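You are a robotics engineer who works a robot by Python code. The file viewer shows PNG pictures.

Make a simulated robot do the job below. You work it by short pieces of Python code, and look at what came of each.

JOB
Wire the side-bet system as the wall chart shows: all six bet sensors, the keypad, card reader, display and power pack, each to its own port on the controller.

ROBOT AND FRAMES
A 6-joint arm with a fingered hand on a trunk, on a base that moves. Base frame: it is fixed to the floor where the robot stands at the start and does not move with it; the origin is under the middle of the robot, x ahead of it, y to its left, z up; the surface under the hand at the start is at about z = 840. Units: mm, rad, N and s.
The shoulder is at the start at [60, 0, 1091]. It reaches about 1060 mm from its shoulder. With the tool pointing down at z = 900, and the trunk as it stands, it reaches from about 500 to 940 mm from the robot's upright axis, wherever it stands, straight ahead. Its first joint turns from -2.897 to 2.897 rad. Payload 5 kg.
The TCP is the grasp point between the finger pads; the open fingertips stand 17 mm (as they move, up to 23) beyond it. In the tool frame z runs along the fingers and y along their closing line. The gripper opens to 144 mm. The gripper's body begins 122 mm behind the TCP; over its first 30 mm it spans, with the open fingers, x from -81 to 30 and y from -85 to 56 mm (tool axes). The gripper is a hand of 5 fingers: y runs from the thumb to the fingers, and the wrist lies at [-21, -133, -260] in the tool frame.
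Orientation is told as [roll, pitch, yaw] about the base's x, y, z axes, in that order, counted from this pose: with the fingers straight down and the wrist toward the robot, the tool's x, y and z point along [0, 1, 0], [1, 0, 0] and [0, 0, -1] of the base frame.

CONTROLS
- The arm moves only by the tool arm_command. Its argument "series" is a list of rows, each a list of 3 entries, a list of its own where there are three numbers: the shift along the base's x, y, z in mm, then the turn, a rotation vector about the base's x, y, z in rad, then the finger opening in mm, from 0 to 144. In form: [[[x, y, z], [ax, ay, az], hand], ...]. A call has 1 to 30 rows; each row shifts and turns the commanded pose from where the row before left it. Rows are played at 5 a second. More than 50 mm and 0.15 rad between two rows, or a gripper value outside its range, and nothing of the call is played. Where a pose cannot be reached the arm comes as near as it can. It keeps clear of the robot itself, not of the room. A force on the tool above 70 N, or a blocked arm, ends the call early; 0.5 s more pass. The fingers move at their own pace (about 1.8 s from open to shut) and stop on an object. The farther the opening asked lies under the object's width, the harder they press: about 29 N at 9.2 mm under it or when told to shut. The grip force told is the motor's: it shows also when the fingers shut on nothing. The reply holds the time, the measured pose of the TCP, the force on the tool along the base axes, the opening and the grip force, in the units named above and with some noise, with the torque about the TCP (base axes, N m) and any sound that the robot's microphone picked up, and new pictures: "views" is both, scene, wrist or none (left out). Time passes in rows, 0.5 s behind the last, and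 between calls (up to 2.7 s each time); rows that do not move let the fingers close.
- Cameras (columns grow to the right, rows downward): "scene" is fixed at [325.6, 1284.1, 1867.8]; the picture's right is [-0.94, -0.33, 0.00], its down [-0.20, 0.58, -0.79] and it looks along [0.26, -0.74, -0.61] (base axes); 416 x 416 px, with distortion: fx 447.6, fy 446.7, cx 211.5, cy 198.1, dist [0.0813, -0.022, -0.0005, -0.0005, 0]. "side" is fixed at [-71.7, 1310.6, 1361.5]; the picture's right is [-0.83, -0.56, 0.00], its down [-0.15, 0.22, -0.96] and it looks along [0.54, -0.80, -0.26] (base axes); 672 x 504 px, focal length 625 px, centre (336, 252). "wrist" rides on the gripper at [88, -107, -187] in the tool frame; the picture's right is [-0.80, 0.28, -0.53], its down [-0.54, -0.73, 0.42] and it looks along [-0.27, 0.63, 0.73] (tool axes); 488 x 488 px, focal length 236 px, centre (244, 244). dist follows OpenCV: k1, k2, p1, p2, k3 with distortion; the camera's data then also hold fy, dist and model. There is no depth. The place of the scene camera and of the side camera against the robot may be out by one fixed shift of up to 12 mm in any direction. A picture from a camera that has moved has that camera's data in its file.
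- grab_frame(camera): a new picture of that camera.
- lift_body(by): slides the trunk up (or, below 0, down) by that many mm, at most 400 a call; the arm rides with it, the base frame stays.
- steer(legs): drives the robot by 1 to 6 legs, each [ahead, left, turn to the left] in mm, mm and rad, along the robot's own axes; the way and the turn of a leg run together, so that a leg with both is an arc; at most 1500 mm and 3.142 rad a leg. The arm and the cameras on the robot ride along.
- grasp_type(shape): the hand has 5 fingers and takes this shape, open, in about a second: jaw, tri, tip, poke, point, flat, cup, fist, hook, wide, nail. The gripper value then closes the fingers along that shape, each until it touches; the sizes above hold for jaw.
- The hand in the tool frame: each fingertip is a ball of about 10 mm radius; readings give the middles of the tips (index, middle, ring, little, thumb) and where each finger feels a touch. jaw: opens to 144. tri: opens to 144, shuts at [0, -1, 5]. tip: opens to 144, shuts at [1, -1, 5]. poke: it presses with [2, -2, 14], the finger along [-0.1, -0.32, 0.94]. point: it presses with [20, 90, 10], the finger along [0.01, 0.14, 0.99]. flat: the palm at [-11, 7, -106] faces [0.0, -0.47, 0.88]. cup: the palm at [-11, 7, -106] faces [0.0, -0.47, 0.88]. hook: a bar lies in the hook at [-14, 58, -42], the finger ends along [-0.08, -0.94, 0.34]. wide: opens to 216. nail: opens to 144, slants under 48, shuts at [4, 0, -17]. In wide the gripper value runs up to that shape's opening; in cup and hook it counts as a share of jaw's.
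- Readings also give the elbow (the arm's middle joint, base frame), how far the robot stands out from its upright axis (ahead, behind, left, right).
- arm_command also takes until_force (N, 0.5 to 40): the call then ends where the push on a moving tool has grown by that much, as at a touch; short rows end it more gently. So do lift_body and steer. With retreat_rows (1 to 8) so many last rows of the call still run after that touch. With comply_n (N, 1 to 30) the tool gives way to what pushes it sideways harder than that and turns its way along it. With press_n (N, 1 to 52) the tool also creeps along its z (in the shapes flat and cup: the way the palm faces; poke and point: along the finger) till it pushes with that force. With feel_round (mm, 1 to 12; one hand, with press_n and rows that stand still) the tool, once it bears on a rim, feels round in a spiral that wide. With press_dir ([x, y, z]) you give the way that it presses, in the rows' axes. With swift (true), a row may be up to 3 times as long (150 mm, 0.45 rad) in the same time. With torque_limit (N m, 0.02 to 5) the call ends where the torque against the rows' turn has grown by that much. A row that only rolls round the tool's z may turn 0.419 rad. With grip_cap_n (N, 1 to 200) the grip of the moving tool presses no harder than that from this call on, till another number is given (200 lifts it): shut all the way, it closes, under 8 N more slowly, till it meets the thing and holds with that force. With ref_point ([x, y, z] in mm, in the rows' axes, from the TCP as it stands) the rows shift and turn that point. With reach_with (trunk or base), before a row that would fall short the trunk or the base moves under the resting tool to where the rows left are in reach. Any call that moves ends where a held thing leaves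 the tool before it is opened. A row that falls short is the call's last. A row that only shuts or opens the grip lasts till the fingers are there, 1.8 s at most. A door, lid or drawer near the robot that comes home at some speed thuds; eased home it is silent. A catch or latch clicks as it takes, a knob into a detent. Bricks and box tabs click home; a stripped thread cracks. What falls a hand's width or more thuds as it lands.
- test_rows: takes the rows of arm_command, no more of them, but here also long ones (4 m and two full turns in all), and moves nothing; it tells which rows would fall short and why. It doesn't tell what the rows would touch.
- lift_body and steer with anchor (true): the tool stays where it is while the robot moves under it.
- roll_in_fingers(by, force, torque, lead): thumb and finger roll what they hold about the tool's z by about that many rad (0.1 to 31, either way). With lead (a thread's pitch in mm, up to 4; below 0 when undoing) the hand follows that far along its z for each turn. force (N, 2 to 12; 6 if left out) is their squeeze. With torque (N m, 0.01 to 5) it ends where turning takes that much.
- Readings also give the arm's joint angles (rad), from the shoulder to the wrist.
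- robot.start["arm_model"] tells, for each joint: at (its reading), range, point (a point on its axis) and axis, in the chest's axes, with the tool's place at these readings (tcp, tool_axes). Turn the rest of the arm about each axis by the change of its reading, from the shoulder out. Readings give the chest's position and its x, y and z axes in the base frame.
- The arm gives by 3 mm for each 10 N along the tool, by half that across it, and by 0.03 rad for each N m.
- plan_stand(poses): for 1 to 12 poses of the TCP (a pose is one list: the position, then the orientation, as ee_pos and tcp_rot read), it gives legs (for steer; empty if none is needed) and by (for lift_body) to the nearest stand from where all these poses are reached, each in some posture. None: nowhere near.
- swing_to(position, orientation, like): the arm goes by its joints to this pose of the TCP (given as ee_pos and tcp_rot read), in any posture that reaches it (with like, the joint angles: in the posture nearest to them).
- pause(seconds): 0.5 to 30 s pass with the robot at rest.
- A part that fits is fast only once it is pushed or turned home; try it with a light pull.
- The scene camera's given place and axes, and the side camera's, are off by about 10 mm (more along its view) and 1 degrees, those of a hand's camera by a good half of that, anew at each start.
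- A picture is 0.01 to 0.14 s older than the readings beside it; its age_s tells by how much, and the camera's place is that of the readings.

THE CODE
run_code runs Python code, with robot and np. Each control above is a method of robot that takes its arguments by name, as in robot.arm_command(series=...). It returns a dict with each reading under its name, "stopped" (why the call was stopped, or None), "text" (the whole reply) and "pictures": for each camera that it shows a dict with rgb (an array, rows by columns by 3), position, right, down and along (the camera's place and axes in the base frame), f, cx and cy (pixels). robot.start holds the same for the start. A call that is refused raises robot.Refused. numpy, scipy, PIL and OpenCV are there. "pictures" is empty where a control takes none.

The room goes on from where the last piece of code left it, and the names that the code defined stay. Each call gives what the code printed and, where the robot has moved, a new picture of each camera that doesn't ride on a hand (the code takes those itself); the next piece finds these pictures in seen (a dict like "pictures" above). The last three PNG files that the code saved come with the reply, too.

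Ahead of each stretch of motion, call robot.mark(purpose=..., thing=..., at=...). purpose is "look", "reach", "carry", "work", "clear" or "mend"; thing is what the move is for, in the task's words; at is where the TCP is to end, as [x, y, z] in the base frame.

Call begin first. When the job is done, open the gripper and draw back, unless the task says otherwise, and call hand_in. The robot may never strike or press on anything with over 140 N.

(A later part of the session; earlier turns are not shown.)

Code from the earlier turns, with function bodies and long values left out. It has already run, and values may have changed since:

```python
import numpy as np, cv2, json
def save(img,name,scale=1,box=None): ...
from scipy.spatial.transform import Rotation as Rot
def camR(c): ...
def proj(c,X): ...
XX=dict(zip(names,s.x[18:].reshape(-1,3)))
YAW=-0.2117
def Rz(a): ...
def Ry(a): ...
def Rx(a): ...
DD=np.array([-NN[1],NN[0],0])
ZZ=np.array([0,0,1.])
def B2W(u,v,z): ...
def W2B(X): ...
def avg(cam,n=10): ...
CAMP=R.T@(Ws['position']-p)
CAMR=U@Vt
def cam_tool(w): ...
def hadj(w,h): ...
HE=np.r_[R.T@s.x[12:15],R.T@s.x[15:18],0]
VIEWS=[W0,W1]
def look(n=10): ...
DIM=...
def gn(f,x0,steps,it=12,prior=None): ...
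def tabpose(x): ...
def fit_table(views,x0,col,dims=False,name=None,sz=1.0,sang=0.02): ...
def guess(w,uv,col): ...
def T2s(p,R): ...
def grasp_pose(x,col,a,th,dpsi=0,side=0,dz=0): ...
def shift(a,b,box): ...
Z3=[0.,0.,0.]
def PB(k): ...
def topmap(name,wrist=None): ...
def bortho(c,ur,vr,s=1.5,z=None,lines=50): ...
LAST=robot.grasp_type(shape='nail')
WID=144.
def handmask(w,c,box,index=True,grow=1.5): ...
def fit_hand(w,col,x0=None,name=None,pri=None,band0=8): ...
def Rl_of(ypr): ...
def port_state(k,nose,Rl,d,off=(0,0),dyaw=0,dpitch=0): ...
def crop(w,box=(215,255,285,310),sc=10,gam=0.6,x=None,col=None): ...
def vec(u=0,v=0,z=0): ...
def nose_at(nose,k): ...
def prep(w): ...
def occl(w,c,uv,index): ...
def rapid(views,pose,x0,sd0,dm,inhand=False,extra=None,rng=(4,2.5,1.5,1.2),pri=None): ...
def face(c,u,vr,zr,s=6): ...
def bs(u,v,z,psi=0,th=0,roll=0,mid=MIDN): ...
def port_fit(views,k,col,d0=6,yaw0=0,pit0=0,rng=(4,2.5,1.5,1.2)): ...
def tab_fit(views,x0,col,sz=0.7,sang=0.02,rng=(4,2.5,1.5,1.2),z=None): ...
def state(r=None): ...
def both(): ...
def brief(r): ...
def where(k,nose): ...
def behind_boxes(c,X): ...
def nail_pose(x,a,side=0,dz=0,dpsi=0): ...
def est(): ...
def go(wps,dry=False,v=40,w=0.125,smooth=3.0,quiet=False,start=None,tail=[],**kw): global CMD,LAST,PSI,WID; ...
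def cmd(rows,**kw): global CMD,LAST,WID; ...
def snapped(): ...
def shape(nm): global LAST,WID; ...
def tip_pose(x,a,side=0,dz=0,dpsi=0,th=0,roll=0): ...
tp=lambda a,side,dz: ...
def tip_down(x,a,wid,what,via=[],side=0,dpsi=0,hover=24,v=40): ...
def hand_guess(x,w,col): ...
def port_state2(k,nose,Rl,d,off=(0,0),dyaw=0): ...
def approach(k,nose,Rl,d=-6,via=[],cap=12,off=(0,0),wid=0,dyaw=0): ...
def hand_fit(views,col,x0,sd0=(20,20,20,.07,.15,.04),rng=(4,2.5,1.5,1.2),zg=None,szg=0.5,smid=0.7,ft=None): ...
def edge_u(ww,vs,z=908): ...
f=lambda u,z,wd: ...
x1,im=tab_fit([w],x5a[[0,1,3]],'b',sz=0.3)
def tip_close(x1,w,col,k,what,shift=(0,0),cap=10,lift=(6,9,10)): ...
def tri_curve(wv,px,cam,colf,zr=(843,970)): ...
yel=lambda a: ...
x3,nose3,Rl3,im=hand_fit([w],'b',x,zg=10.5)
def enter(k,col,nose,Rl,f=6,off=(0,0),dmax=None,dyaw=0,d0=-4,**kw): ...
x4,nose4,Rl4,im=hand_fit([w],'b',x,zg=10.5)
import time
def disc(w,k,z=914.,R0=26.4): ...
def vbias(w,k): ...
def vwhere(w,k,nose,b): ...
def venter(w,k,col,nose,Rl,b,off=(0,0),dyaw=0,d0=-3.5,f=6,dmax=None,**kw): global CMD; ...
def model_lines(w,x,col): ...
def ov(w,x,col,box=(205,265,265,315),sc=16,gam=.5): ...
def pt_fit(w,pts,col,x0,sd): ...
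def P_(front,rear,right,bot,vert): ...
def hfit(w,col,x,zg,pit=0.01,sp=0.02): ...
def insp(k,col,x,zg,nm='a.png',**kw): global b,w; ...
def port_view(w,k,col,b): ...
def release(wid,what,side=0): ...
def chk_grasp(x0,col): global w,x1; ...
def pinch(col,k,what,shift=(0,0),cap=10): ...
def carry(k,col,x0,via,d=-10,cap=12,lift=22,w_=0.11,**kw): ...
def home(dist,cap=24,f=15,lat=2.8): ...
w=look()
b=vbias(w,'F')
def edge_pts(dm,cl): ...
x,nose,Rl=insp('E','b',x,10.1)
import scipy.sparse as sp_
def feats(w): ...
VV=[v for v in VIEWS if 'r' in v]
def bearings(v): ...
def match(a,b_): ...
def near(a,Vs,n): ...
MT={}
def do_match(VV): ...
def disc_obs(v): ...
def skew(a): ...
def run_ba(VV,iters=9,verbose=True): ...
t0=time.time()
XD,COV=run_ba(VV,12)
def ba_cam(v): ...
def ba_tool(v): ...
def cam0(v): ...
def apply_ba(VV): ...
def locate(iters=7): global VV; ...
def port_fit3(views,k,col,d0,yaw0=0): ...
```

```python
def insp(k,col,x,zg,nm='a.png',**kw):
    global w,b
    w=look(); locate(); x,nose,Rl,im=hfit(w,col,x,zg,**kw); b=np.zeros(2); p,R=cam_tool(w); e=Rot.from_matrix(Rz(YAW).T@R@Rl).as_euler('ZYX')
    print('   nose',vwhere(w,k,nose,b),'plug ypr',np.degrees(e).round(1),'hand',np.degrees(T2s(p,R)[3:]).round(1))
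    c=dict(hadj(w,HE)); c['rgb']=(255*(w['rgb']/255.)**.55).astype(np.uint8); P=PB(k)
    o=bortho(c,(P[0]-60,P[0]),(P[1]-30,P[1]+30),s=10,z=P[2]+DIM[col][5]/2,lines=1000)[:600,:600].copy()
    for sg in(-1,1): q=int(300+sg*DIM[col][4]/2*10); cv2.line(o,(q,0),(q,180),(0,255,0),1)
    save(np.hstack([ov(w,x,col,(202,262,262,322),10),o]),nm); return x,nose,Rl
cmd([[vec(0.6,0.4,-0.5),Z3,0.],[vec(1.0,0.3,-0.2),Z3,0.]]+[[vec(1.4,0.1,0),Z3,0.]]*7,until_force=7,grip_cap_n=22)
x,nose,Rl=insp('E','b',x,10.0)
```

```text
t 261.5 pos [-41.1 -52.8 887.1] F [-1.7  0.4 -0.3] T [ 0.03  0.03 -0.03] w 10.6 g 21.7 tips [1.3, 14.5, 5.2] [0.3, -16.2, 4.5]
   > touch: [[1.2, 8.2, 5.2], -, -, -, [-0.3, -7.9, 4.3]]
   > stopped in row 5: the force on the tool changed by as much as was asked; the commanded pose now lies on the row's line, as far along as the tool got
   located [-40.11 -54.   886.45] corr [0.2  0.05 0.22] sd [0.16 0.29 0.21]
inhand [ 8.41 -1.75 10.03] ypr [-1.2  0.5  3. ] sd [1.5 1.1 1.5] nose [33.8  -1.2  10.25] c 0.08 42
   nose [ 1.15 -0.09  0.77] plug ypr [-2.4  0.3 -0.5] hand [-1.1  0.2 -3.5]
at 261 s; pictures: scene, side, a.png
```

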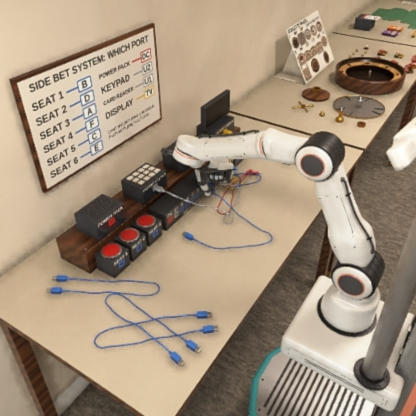

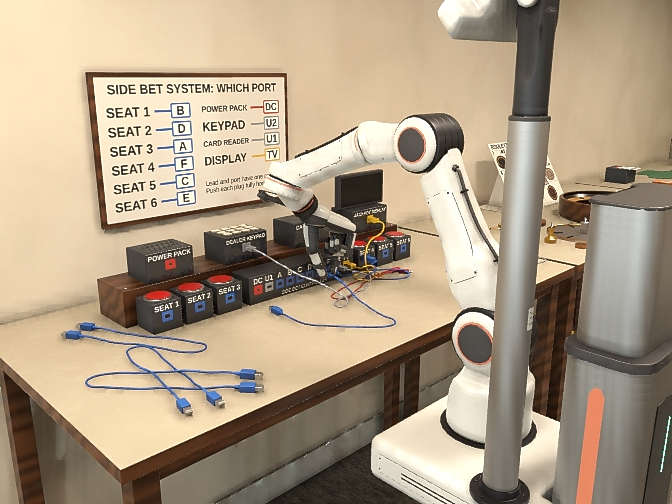

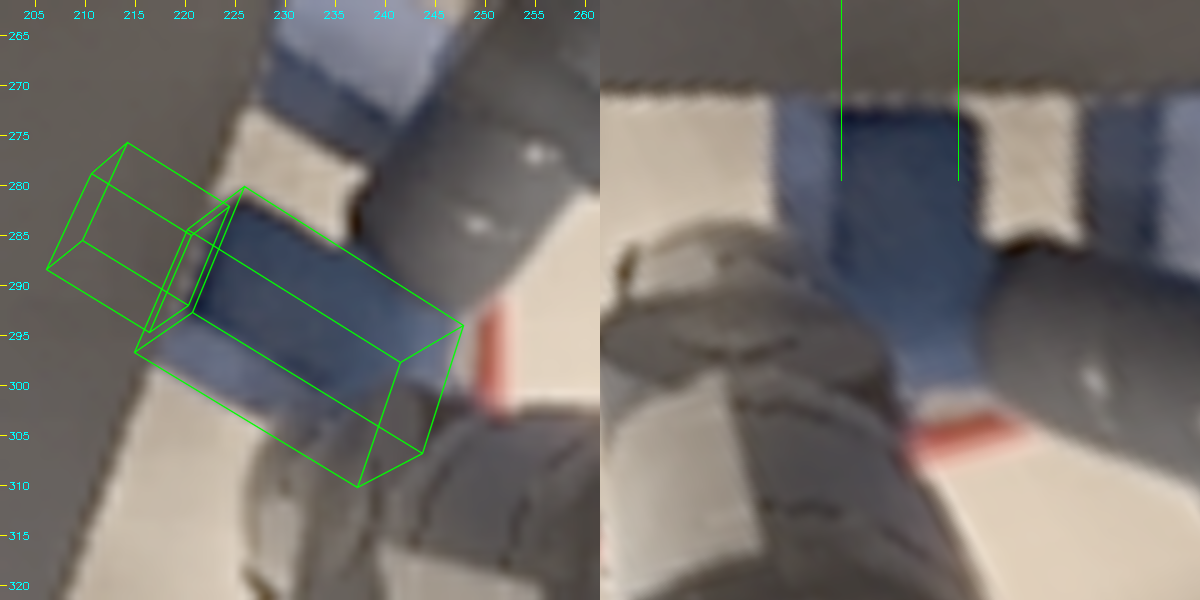

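```python
cmd([[vec(-0.3,1.7,0),Z3,0.]]+[[vec(1.5,0.1,0),Z3,0.]]*3+[[vec(1.5,0.5,-0.6),Z3,0.]]*4+[[vec(1.4,0.15,-0.15),Z3,0.]]*6,until_force=18,grip_cap_n=25)
print(snapped())
def pv(k,col):
    global w
    w=look(); locate(); save(port_view(w,k,col,(0,0)),'a.png')
pv('E','b')
```

```text
t 263.6 pos [-40.1 -49.4 886.1] F [-7.4  0.8  0.3] T [ 0.02  0.05 -0.23] w 10.0 g 24.8 tips [0.8, 15.1, 6.6] [-0.1, -14.5, 4.9]
   > touch: [[2.5, 13.0, 5.4], -, -, -, [0.3, -7.2, 3.5]]
   > stopped in row 8: the force on the tool changed by as much as was asked; the commanded pose now lies on the row's line, as far along as the tool got
False
   located [-39.25 -51.55 886.55] corr [0.25 0.44 0.11] sd [0.16 0.28 0.2 ]
at 264 s; pictures: scene, side, a.png
```

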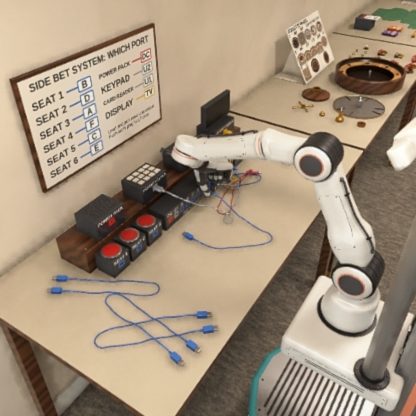

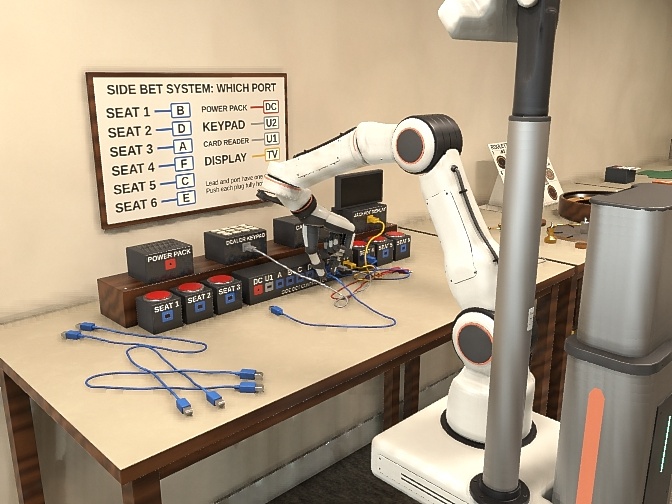

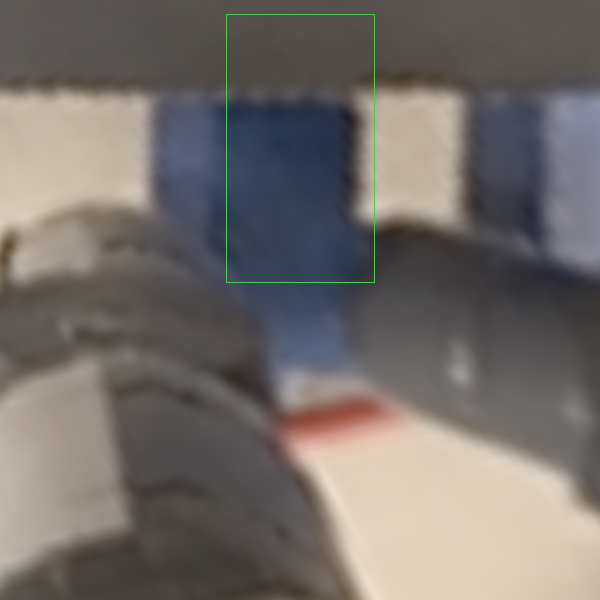

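```python
S=avg('side',20); save(crop(S,(300,235,360,290),14,.6),'a.png')
save(crop(w,(205,245,285,325),11,.45),'b.png')
save(crop(VIEWS[83],(215,195,335,315),8,.45),'c.png')
```

```text
at 264 s; pictures: a.png, b.png, c.png
```

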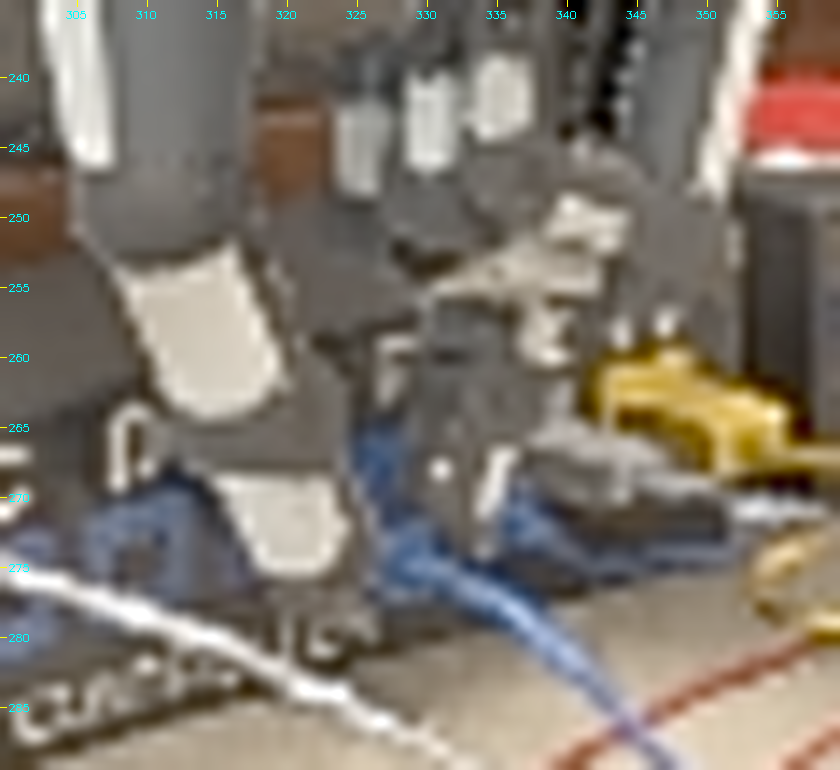

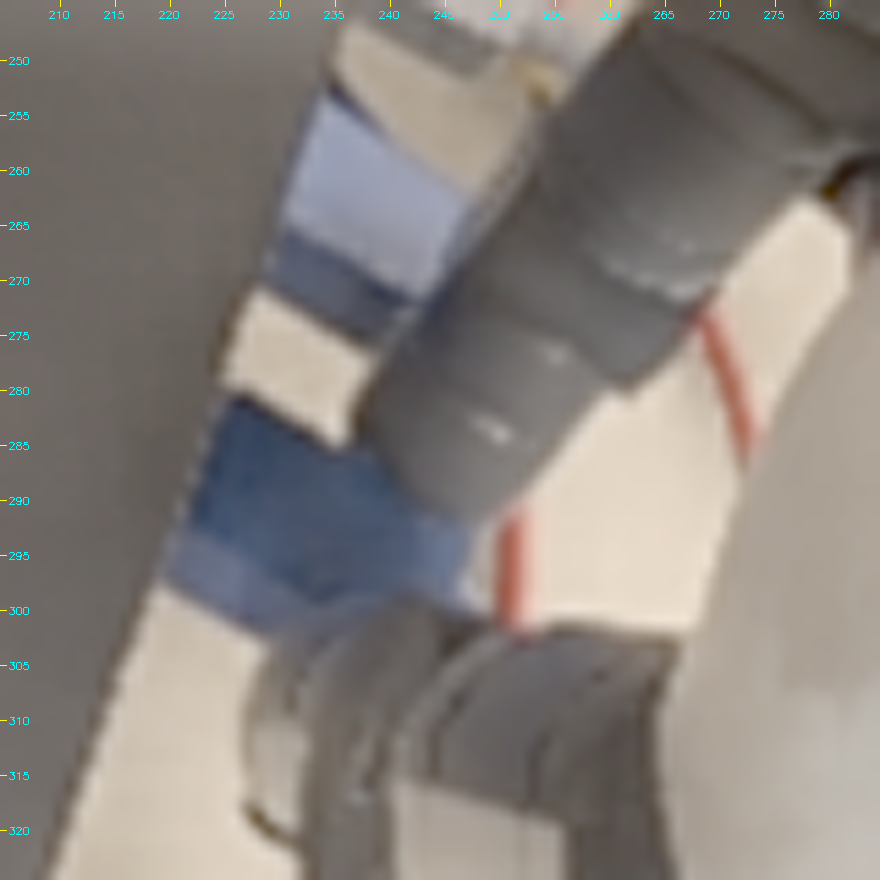

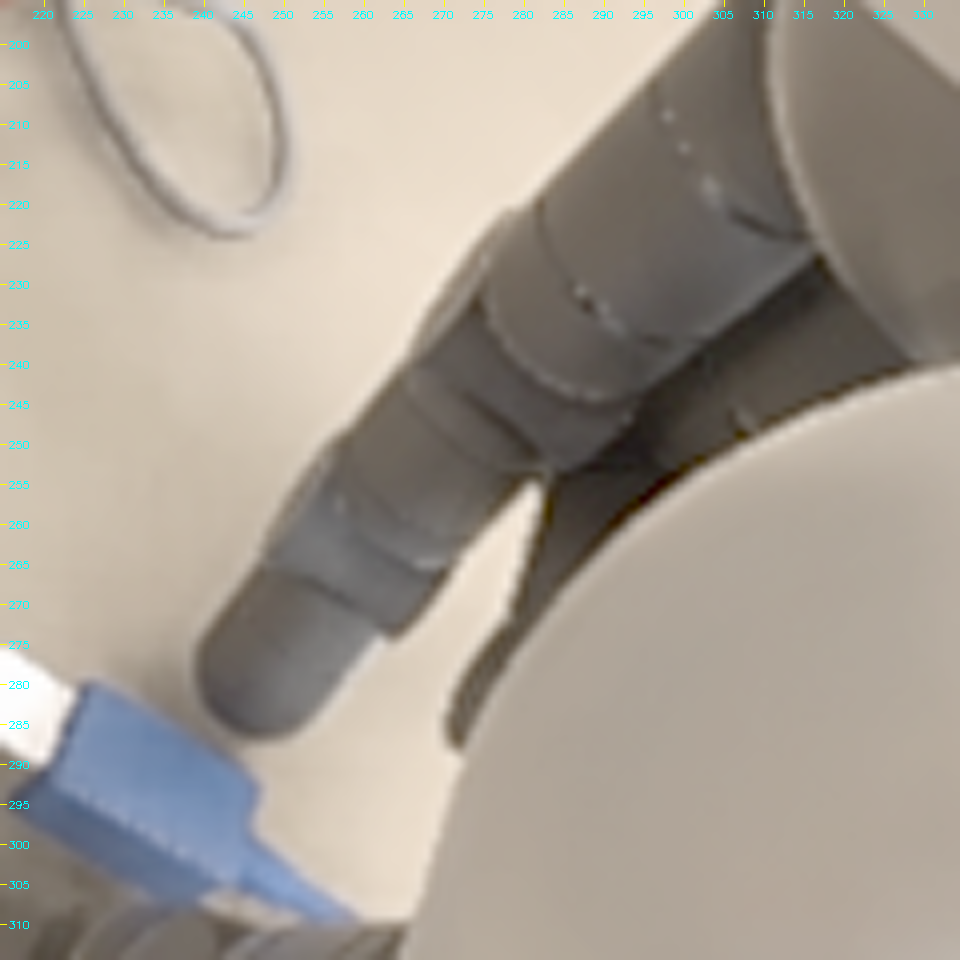

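```python
cmd([[vec(-2.5,0,1.2),Z3,0.],[vec(0,0,1.5),Z3,0.]]+[[vec(1.4,0,0),Z3,0.]]*5,until_force=14,grip_cap_n=25)
pv('E','b')
```

```text
t 265.6 pos [-40.5 -51.6 887.5] F [-3.8  0.2 -1.9] T [ 0.    0.09 -0.11] w 10.0 g 25.0 tips [0.8, 15.1, 6.6] [-0.6, -15.3, 4.0]
   > touch: [[1.5, 11.4, 5.9], -, -, -, [0.2, -8.0, 3.0]]
   > stopped in row 7: the force on the tool changed by as much as was asked; the commanded pose now lies on the row's line, as far along as the tool got
   located [-39.57 -52.5  887.9 ] corr [ 0.19  0.09 -0.12] sd [0.16 0.26 0.19]
at 266 s; pictures: scene, side, a.png
```

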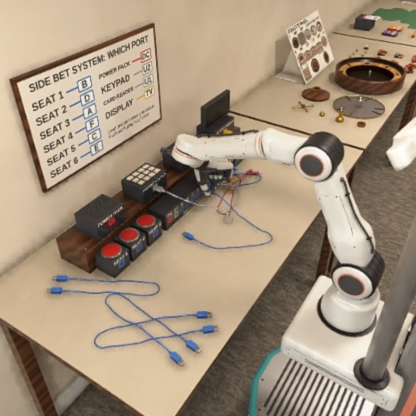

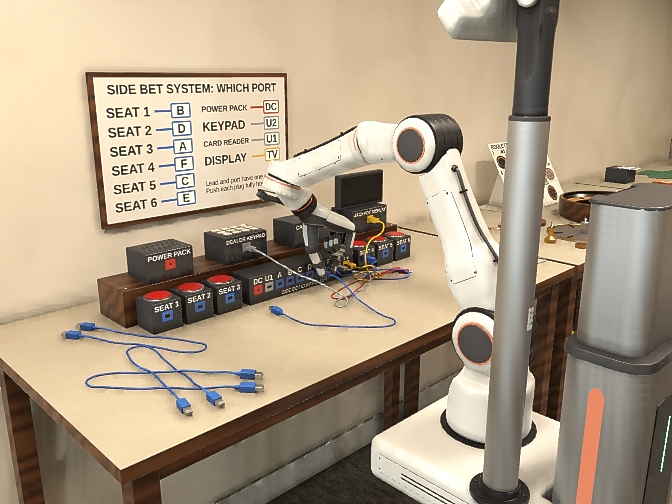

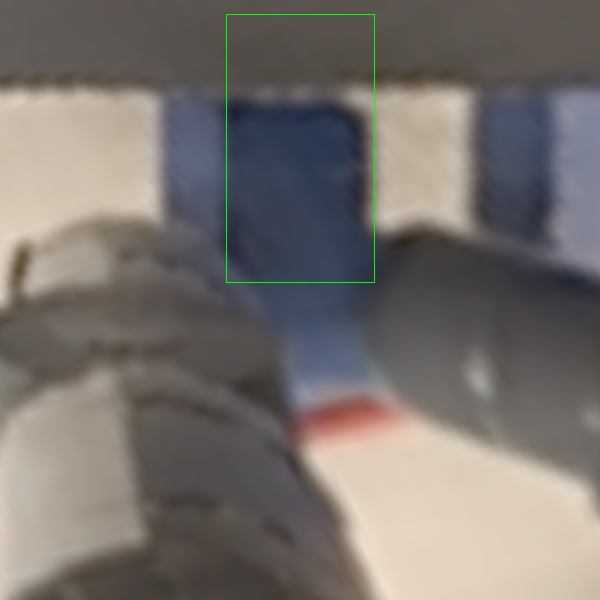

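```python
cmd([[vec(-1.8,1.6,-0.5),Z3,0.],[vec(0,2.2,-0.3),Z3,0.]]+[[vec(1.4,0,0),Z3,0.]]*6,until_force=9,grip_cap_n=25)
pv('E','b')
```

```text
t 267.9 pos [-36.8 -49.9 887.6] F [-3.9 -1.5 -1. ] T [-0.05  0.04 -0.12] w 10.3 g 25.0 tips [0.8, 15.1, 6.6] [0.7, -14.6, 4.2]
   > touch: [[0.5, 8.4, 5.3], -, -, -, [0.0, -6.7, 3.2]]
   > stopped in row 8: the force on the tool changed by as much as was asked; the commanded pose now lies on the row's line, as far along as the tool got
   located [-36.19 -50.61 888.15] corr [0.46 0.33 0.43] sd [0.16 0.27 0.2 ]
at 268 s; pictures: scene, side, a.png
```

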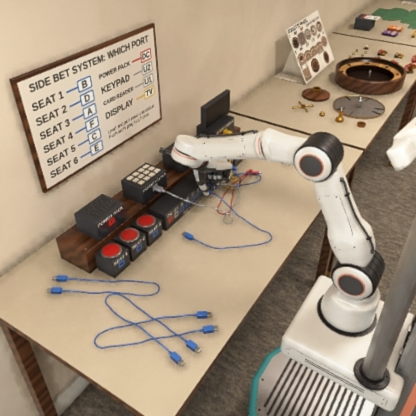

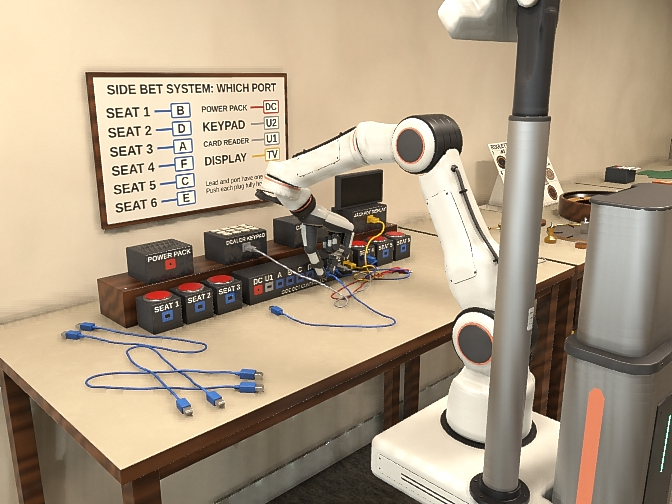

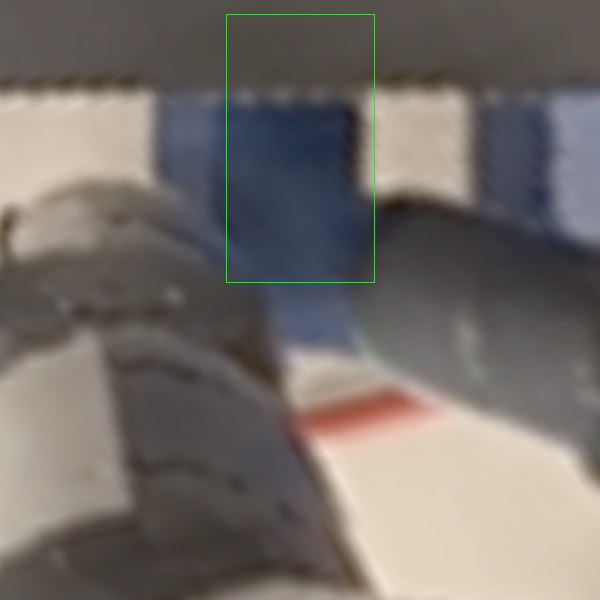

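```python
cmd([[vec(0.4,0,-1.4),Z3,0.],[vec(1.2,0.3,-1.1),Z3,0.],[vec(1.5,0.3,-0.7),Z3,0.]]+[[vec(1.5,0.15,-0.15),Z3,0.]]*10,until_force=17,grip_cap_n=26)
print(snapped()); pv('E','b')
```

```text
t 271.1 pos [-26.9 -49.4 885. ] F [-7.  -6.6  0.2] T [-0.08  0.01 -0.11] w 10.2 g 26.2 tips [0.7, 16.6, 5.1] [-2.8, -14.4, 3.0]
   > touch: [[-0.1, 11.0, 5.9], -, -, -, [-3.0, -5.5, 4.4]]
   > heard: snap
   > stopped in row 13: the force on the tool changed by as much as was asked; the commanded pose now lies on the row's line, as far along as the tool got
True
   located [-26.47 -50.43 885.42] corr [ 0.64 -0.79 -0.57] sd [0.17 0.27 0.19]
at 271 s; pictures: scene, side, a.png
```

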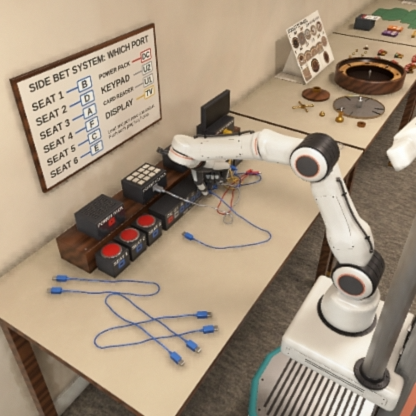

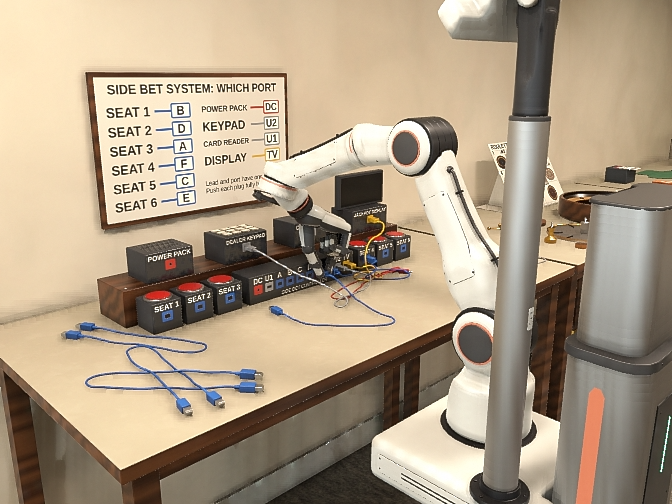

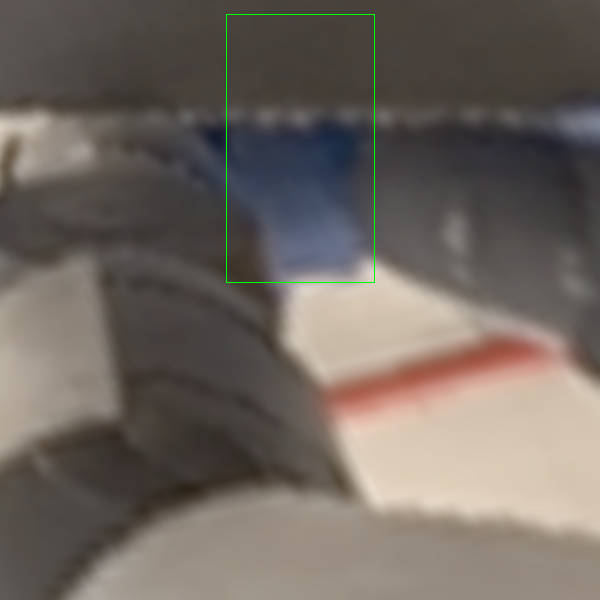

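```python
save(w['rgb'],'a.png',2)
c_,s_=topmap(''); save(np.hstack([bortho(s_,(-400,0),(-100,260),s=2),bortho(c_,(-400,0),(-100,260),s=2)]),'b.png')
ims=[]
for i in (59,74):
    v=VV[i]; im=cv2.resize(v['rgb'],None,fx=2,fy=2).copy(); c=hadj(v,HE)
    for u in (100,110,120,130):
        q=proj(c,np.array([B2W(u,-239,1000),B2W(u,-239,1093),B2W(u,-428,1093)]))*2
        cv2.polylines(im,[np.round(q).astype(np.int32)],False,(0,255,0) if u!=120 else (255,0,0),1)
    ims.append(im[:400,350:])
save(np.hstack(ims),'c.png')
```

```text
at 271 s; pictures: a.png, b.png, c.png
```

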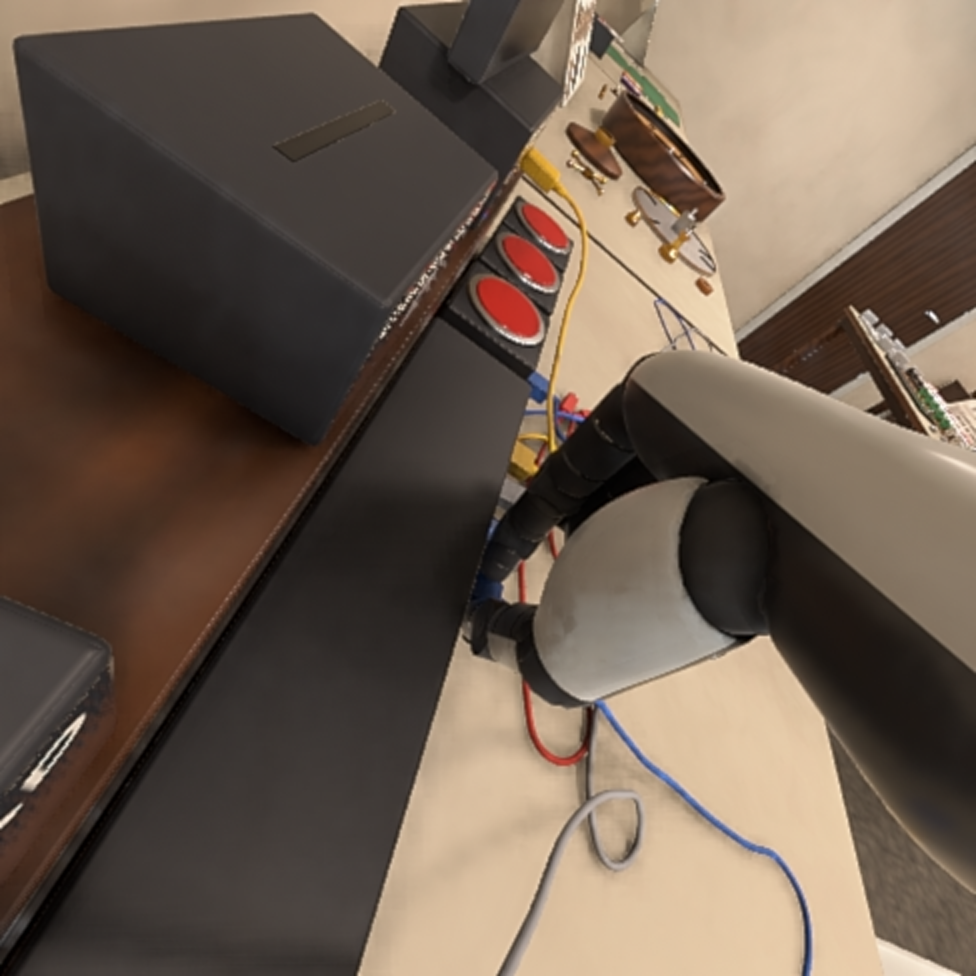

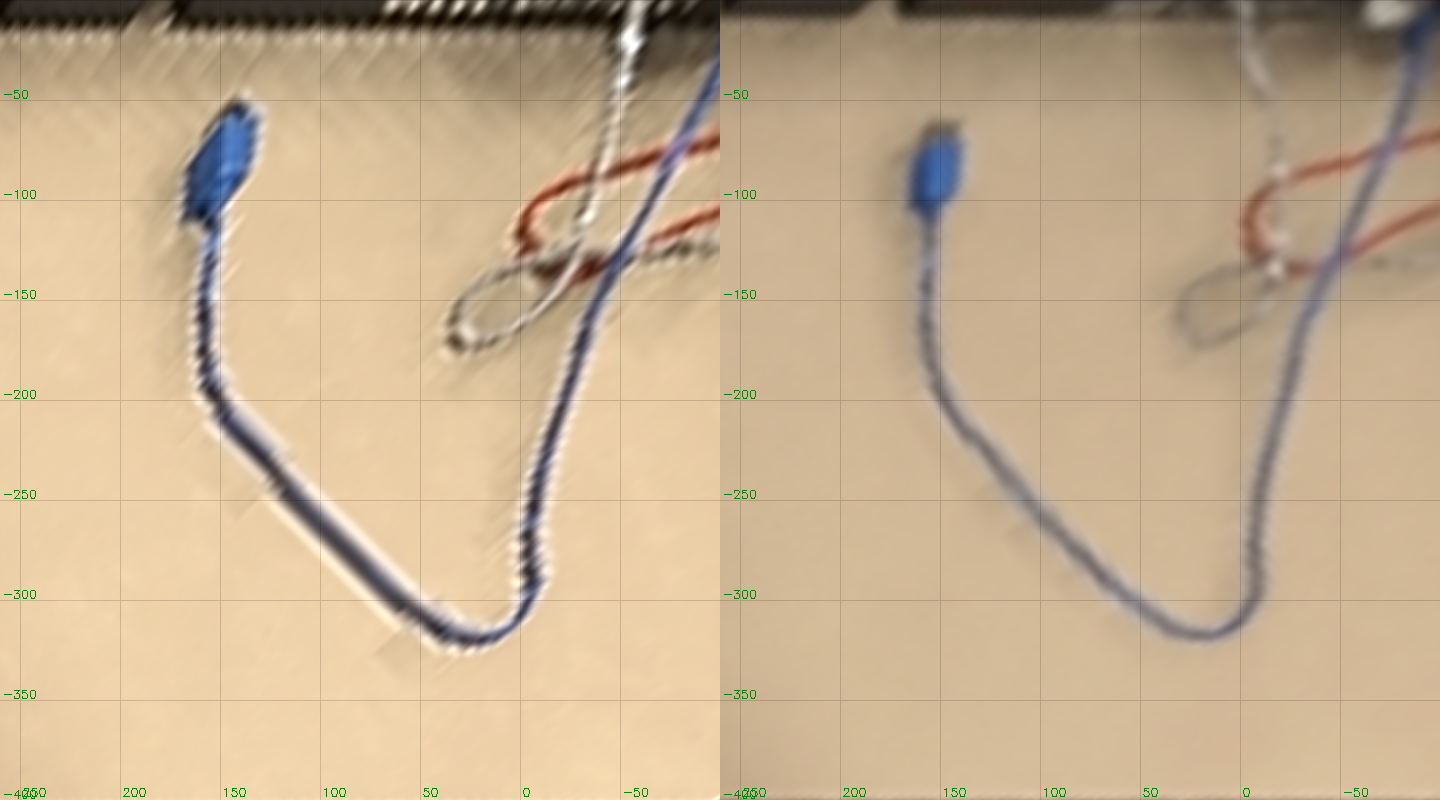

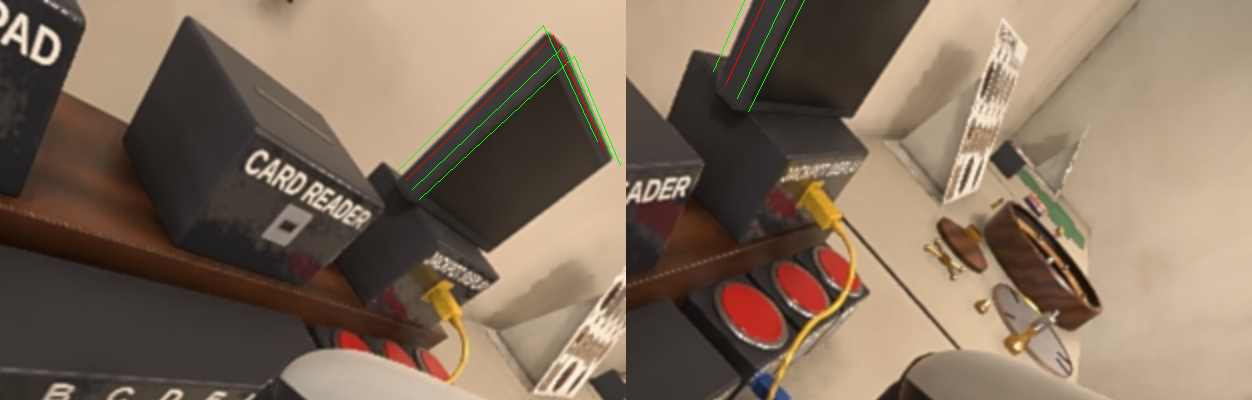

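```python
x4a,im=tab_fit([c_,s_],(-86,152,np.radians(-12)),'b',sz=0.3,rng=(2,1.5,1.2)); save(im,'b.png')
def release(wid,what,side=0,up=0):
    s_=both(); robot.mark(purpose='clear',thing=what,at=[float(x) for x in B2W(s_[0]-6,s_[1],s_[2]+25)])
    F=Rz(YAW).T@np.array(LAST['wrist_force']); back=max(0,-F[0])*0.22
    cmd([[vec(-back,side,up),Z3,WID],[Z3,Z3,float(wid)]],grip_cap_n=10)
def tip_down(x,a,wid,what,via=[],side=0,dpsi=0,hover=24,v=40,th=0,stop_hover=False):
    t=tip_pose(x,a,side,3.0,dpsi,th,-0.027)
    robot.mark(purpose='reach',thing=what,at=[float(q) for q in B2W(*t[:3])])
    up=t.copy(); up[2]+=hover; lo=t.copy(); lo[2]+=0.5
    go(via+([(*up,wid,v)] if hover else [])+([] if stop_hover else [(*lo,wid,10)]),smooth=2 if hover else 1)
    return t
release(18,'blue plug in port E',side=0.8,up=0.8)
s_0=both()
t=tip_down(x4a,5.8,26,'blue plug for seat 6',hover=26,th=0.09,stop_hover=True,via=[(s_0[0]-2,s_0[1]+1.5,s_0[2]+20,s_0[3],0.02,-0.04,19,12),(-110,-45,922,-0.05,0.03,-0.027,24,30),(-150,30,922,-0.1,0.06,-0.027,25),(-125,130,905,-0.2,0.09,-0.027,26)])
h=chk_grasp(x4a,'b'); save(w['rgb'],'c.png',2)
```

```text
b table [-90.38 155.5  847.93] psi -6.2 p/r [-0.8 -0.5] sd [0.45 0.39 0.25] c 0.12 251
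t 272.5 pos [-26.9 -45.3 886.8] F [ 0.3 -1.2 -1.6] T [-0.03 -0.01 -0.01] w 19.2 g 0.1 tips [0.1, 22.6, 5.6] [-2.9, -19.0, 3.1]
   > touch: [[1.2, 21.7, 5.2], -, -, -, -]
rows 13 ikerr 0.0 margins [2.46 1.52 0.69 1.67 1.02 1.3 ] min|j6| 1.57 maxstep 0.09 end [-0.4   0.28  0.    1.69 -1.18  1.8   1.7 ]
t 275.6 pos [-100.5  156.4  885.7] F [-0.   0.2  0.5] T [-0.03  0.03 -0.02] w 26.2 g 0.0 tips [-0.3, 22.9, 6.6] [-0.1, -24.0, 3.9]
   err [-1.82 -0.76  0.46] [ 0.3 -0.1 -0.3]
b table [-90.16 155.73 848.09] psi -6.5 p/r [-0.   0.7] sd [0.27 0.21 0.3 ] c 0.23 86
  in tool [ 7.45 -2.58 38.22] [-0.6  5.1  2.5] a 6.4 [-0.3, 22.9, 6.6] [-0.1, -24.0, 3.9]
at 276 s; pictures: scene, side, b.png, a.png, c.png
```

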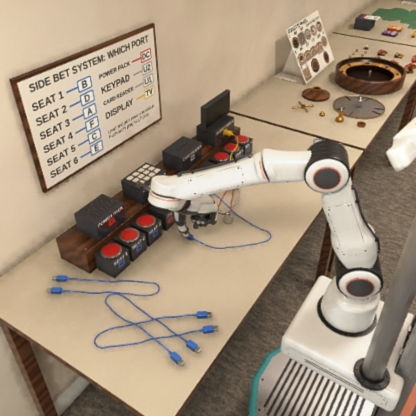

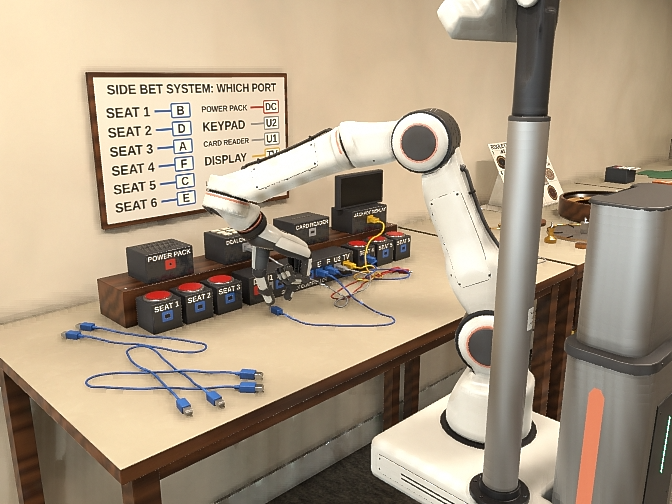

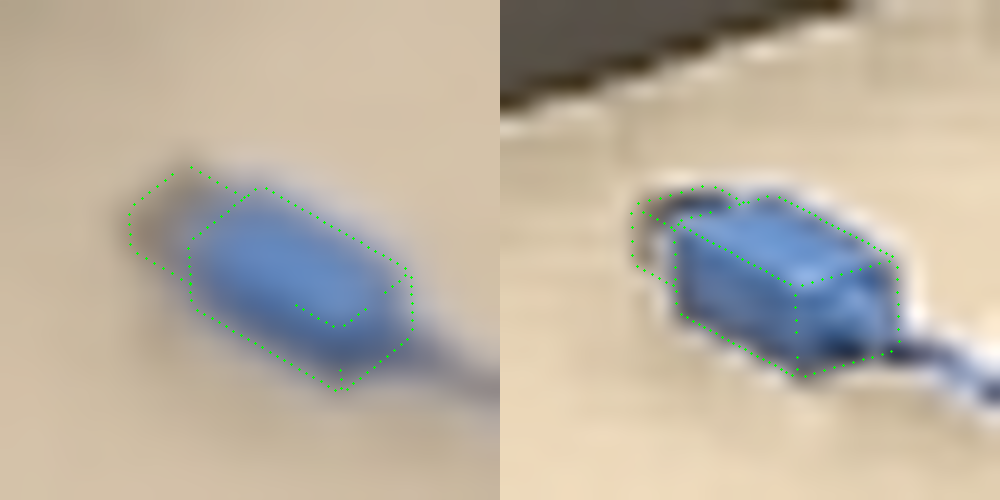

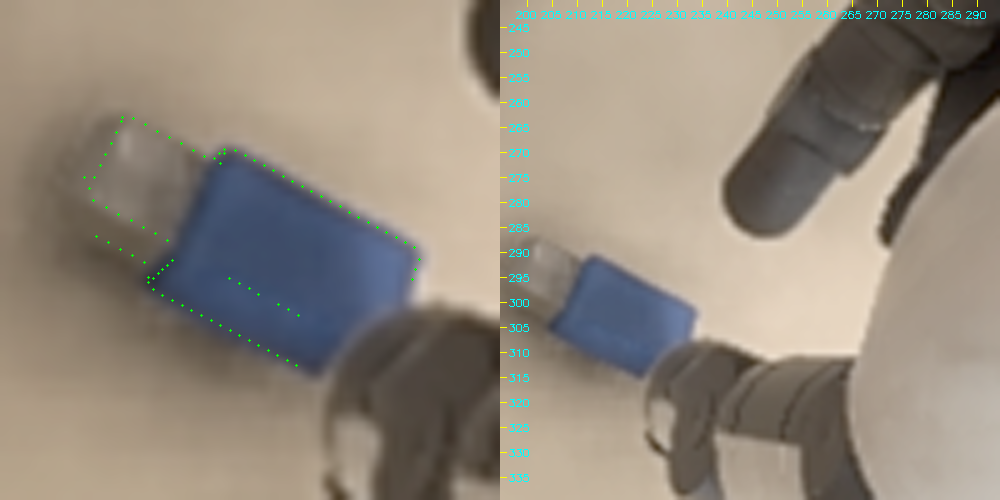

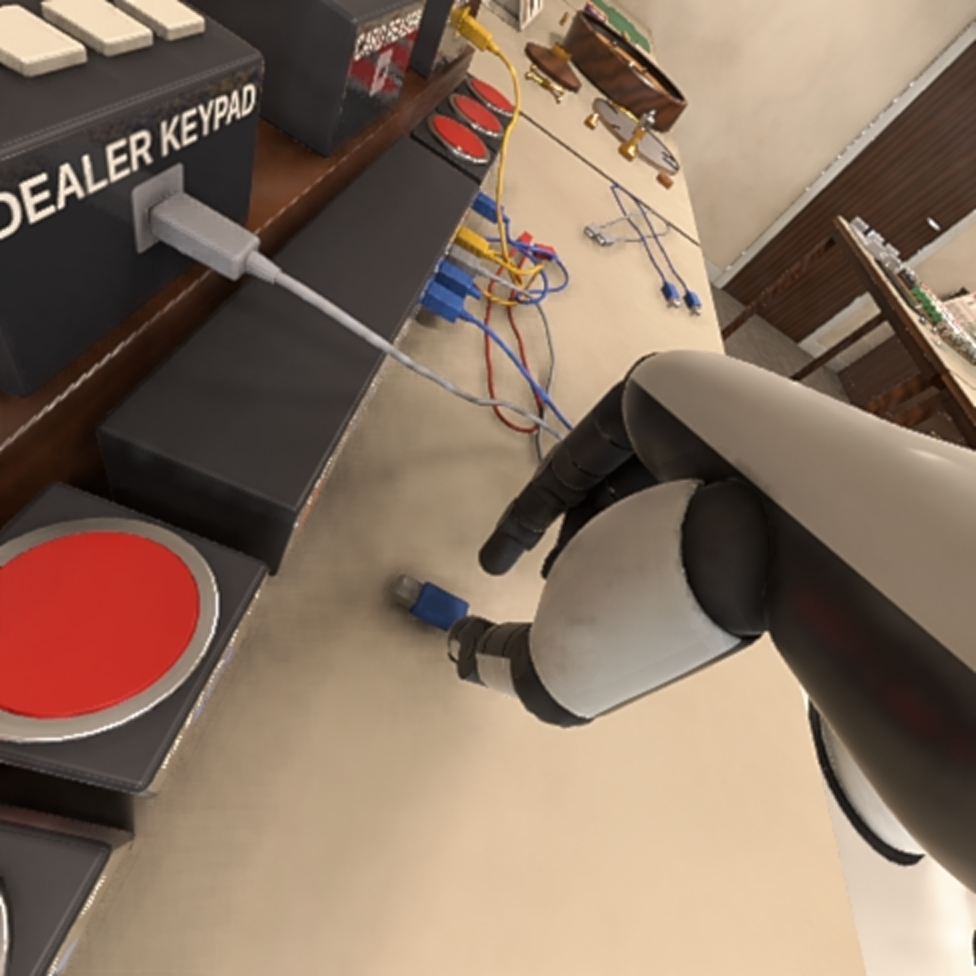

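```python
locate(); port_fit3([w],'KP','g',8.5); port_fit3([w],'E','b',10.5); port_fit3([w],'F','b',10.5)
x4a=x1
t=tip_down(x4a,5.8,26,'blue plug for seat 6',hover=0,th=0.09)
h=chk_grasp(x4a,'b')
def pinch(col,k,what,h,a=5.8,cap=10):
    shift=(float(np.clip(h[0]-(13.9-a),-2,2)),float(np.clip(h[1]+1.2,-2,2)))
    tp,tR=cam_tool(w); d=tR@np.array([shift[0],shift[1],0.]); d[2]=0
    cmd([[[float(q) for q in d],Z3,WID],[Z3,Z3,WID]]+[[Z3,Z3,0.]],press_n=4,grip_cap_n=cap)
    robot.mark(purpose='carry',thing=what,at=[float(q) for q in B2W(*(PB(k)+[-45,0,10]))])
    x0=h.copy(); x0[0]-=shift[0]; x0[1]=-1.9; th=T2s(tp,tR)[4]; x0[2]=16.0-DIM[col][2]/2+th*(x0[0]+3); x0[3:]=[0,0.01+th,0.06]
    ok=LAST['gripper_width']>DIM[col][1]-8 and LAST['gripper_width']<DIM[col][1]+4
    return x0,ok
x0,ok=pinch('b','S6','blue plug to seat 6',h); print(x0,ok)
via=[(-160,140,960,0,0.09,-0.04,0),(-185,70,1065,0.05,0.09,-0.05,0),(-215,-130,1065,0.05,0.09,-0.05,0),(-255,-330,930,0,0.09,-0.06,0),(-235,-385,893,0,0.09,-0.06,0),(-150,-392,888,0,0.1,-0.06,0)]
if ok:
    carry('S6','b',x0,via,d=-14)
    x,nose,Rl=insp('S6','b',x0,10.3,pit=0.1); save(w['rgb'],'b.png',2)
    S=avg('side',6); C=avg('scene',6); save(np.hstack([crop(S,(320,165,440,285),5,.8),crop(C,(180,80,280,180),6,.8)]),'c.png')
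```

```text
located [-101.03  155.24  885.71] corr [ 0.   -0.24  0.14] sd [0.62 0.82 0.63]
KP gap 7.09 off [7.89 6.33] ypr [-3.1  0.6 -3.8] sd [0.57 0.8  0.63] c 0.26 93
E gap 1.45 off [5.92 4.15] ypr [-1.1  0.6 -3.3] sd [0.24 2.12 1.36] c 0.31 92
F gap 1.51 off [1.55 2.46] ypr [ 0.1 -0.  -0.5] sd [0.24 2.21 1.28] c 0.16 89
rows 4 ikerr 0.0 margins [2.46 1.75 0.85 1.68 1.07 1.24] min|j6| 1.74 maxstep 0.02 end [-0.4   0.31  0.    1.71 -1.16  1.74  1.76]
t 276.8 pos [-99.7 157.8 859. ] F [-0.   0.2  0.1] T [0.02 0.02 0.01] w 26.2 g 0.1 tips [-0.3, 22.9, 6.6] [-0.3, -24.7, 4.4]
   err [-0.83  0.93 -0.2 ] [ 0.2 -0.1 -0.2]
b table [-90.22 156.25 848.07] psi -4.0 p/r [-0.2  0.1] sd [0.22 0.22 0.3 ] c 0.13 101
  in tool [ 8.27  0.35 12.65] [2.3 4.9 2.1] a 5.6 [-0.3, 22.9, 6.6] [-0.3, -24.7, 4.4]
t 278.7 pos [-98.5 157.3 858. ] F [-0.5  0.8  3.3] T [ 0.11 -0.01  0.  ] w 12.2 g 10.2 tips [2.0, 12.5, 6.7] [0.0, -18.6, 4.1]
   > mean force: [0.22, 1.38, 3.48]
   > touch: [[1.6, 5.1, 4.6], -, -, -, [1.1, -14.1, 7.3]]
[ 8.1  -1.9  10.99  0.    0.1   0.06] True
rows 30 ikerr 0.0 margins [2.11 1.2  0.58 1.52 0.88 1.25] min|j6| 0.82 maxstep 0.12 end [ 0.58  0.53  0.    1.34 -0.97  1.04  1.08]
t 285.7 pos [ -55.4 -396.   884.6] F [ 0.2 -0.3  0.5] T [ 0.    0.   -0.02] w 11.7 g 12.0 tips [0.4, 12.0, 6.2] [1.1, -19.8, 3.5]
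   > touch: [[0.6, 4.4, 4.8], -, -, -, [1.2, -10.6, 3.5]]
   err [ 0.37 -1.61 -1.47] [ 0. -0. -0.]
   located [ -56.55 -396.87  884.3 ] corr [-0.81 -0.6   0.85] sd [0.31 0.32 0.34]
inhand [ 8.65 -3.   11.03] ypr [-1.8  5.4  4.6] sd [0.9 1.1 1.5] nose [33.93 -2.2  13.41] c 0.2 94
   nose [-14.33  -1.49  -1.26] plug ypr [-1.7 -0.4  1.3] hand [ 0.   5.7 -3.5]
at 286 s; pictures: scene, side, a.png, b.png, c.png
```

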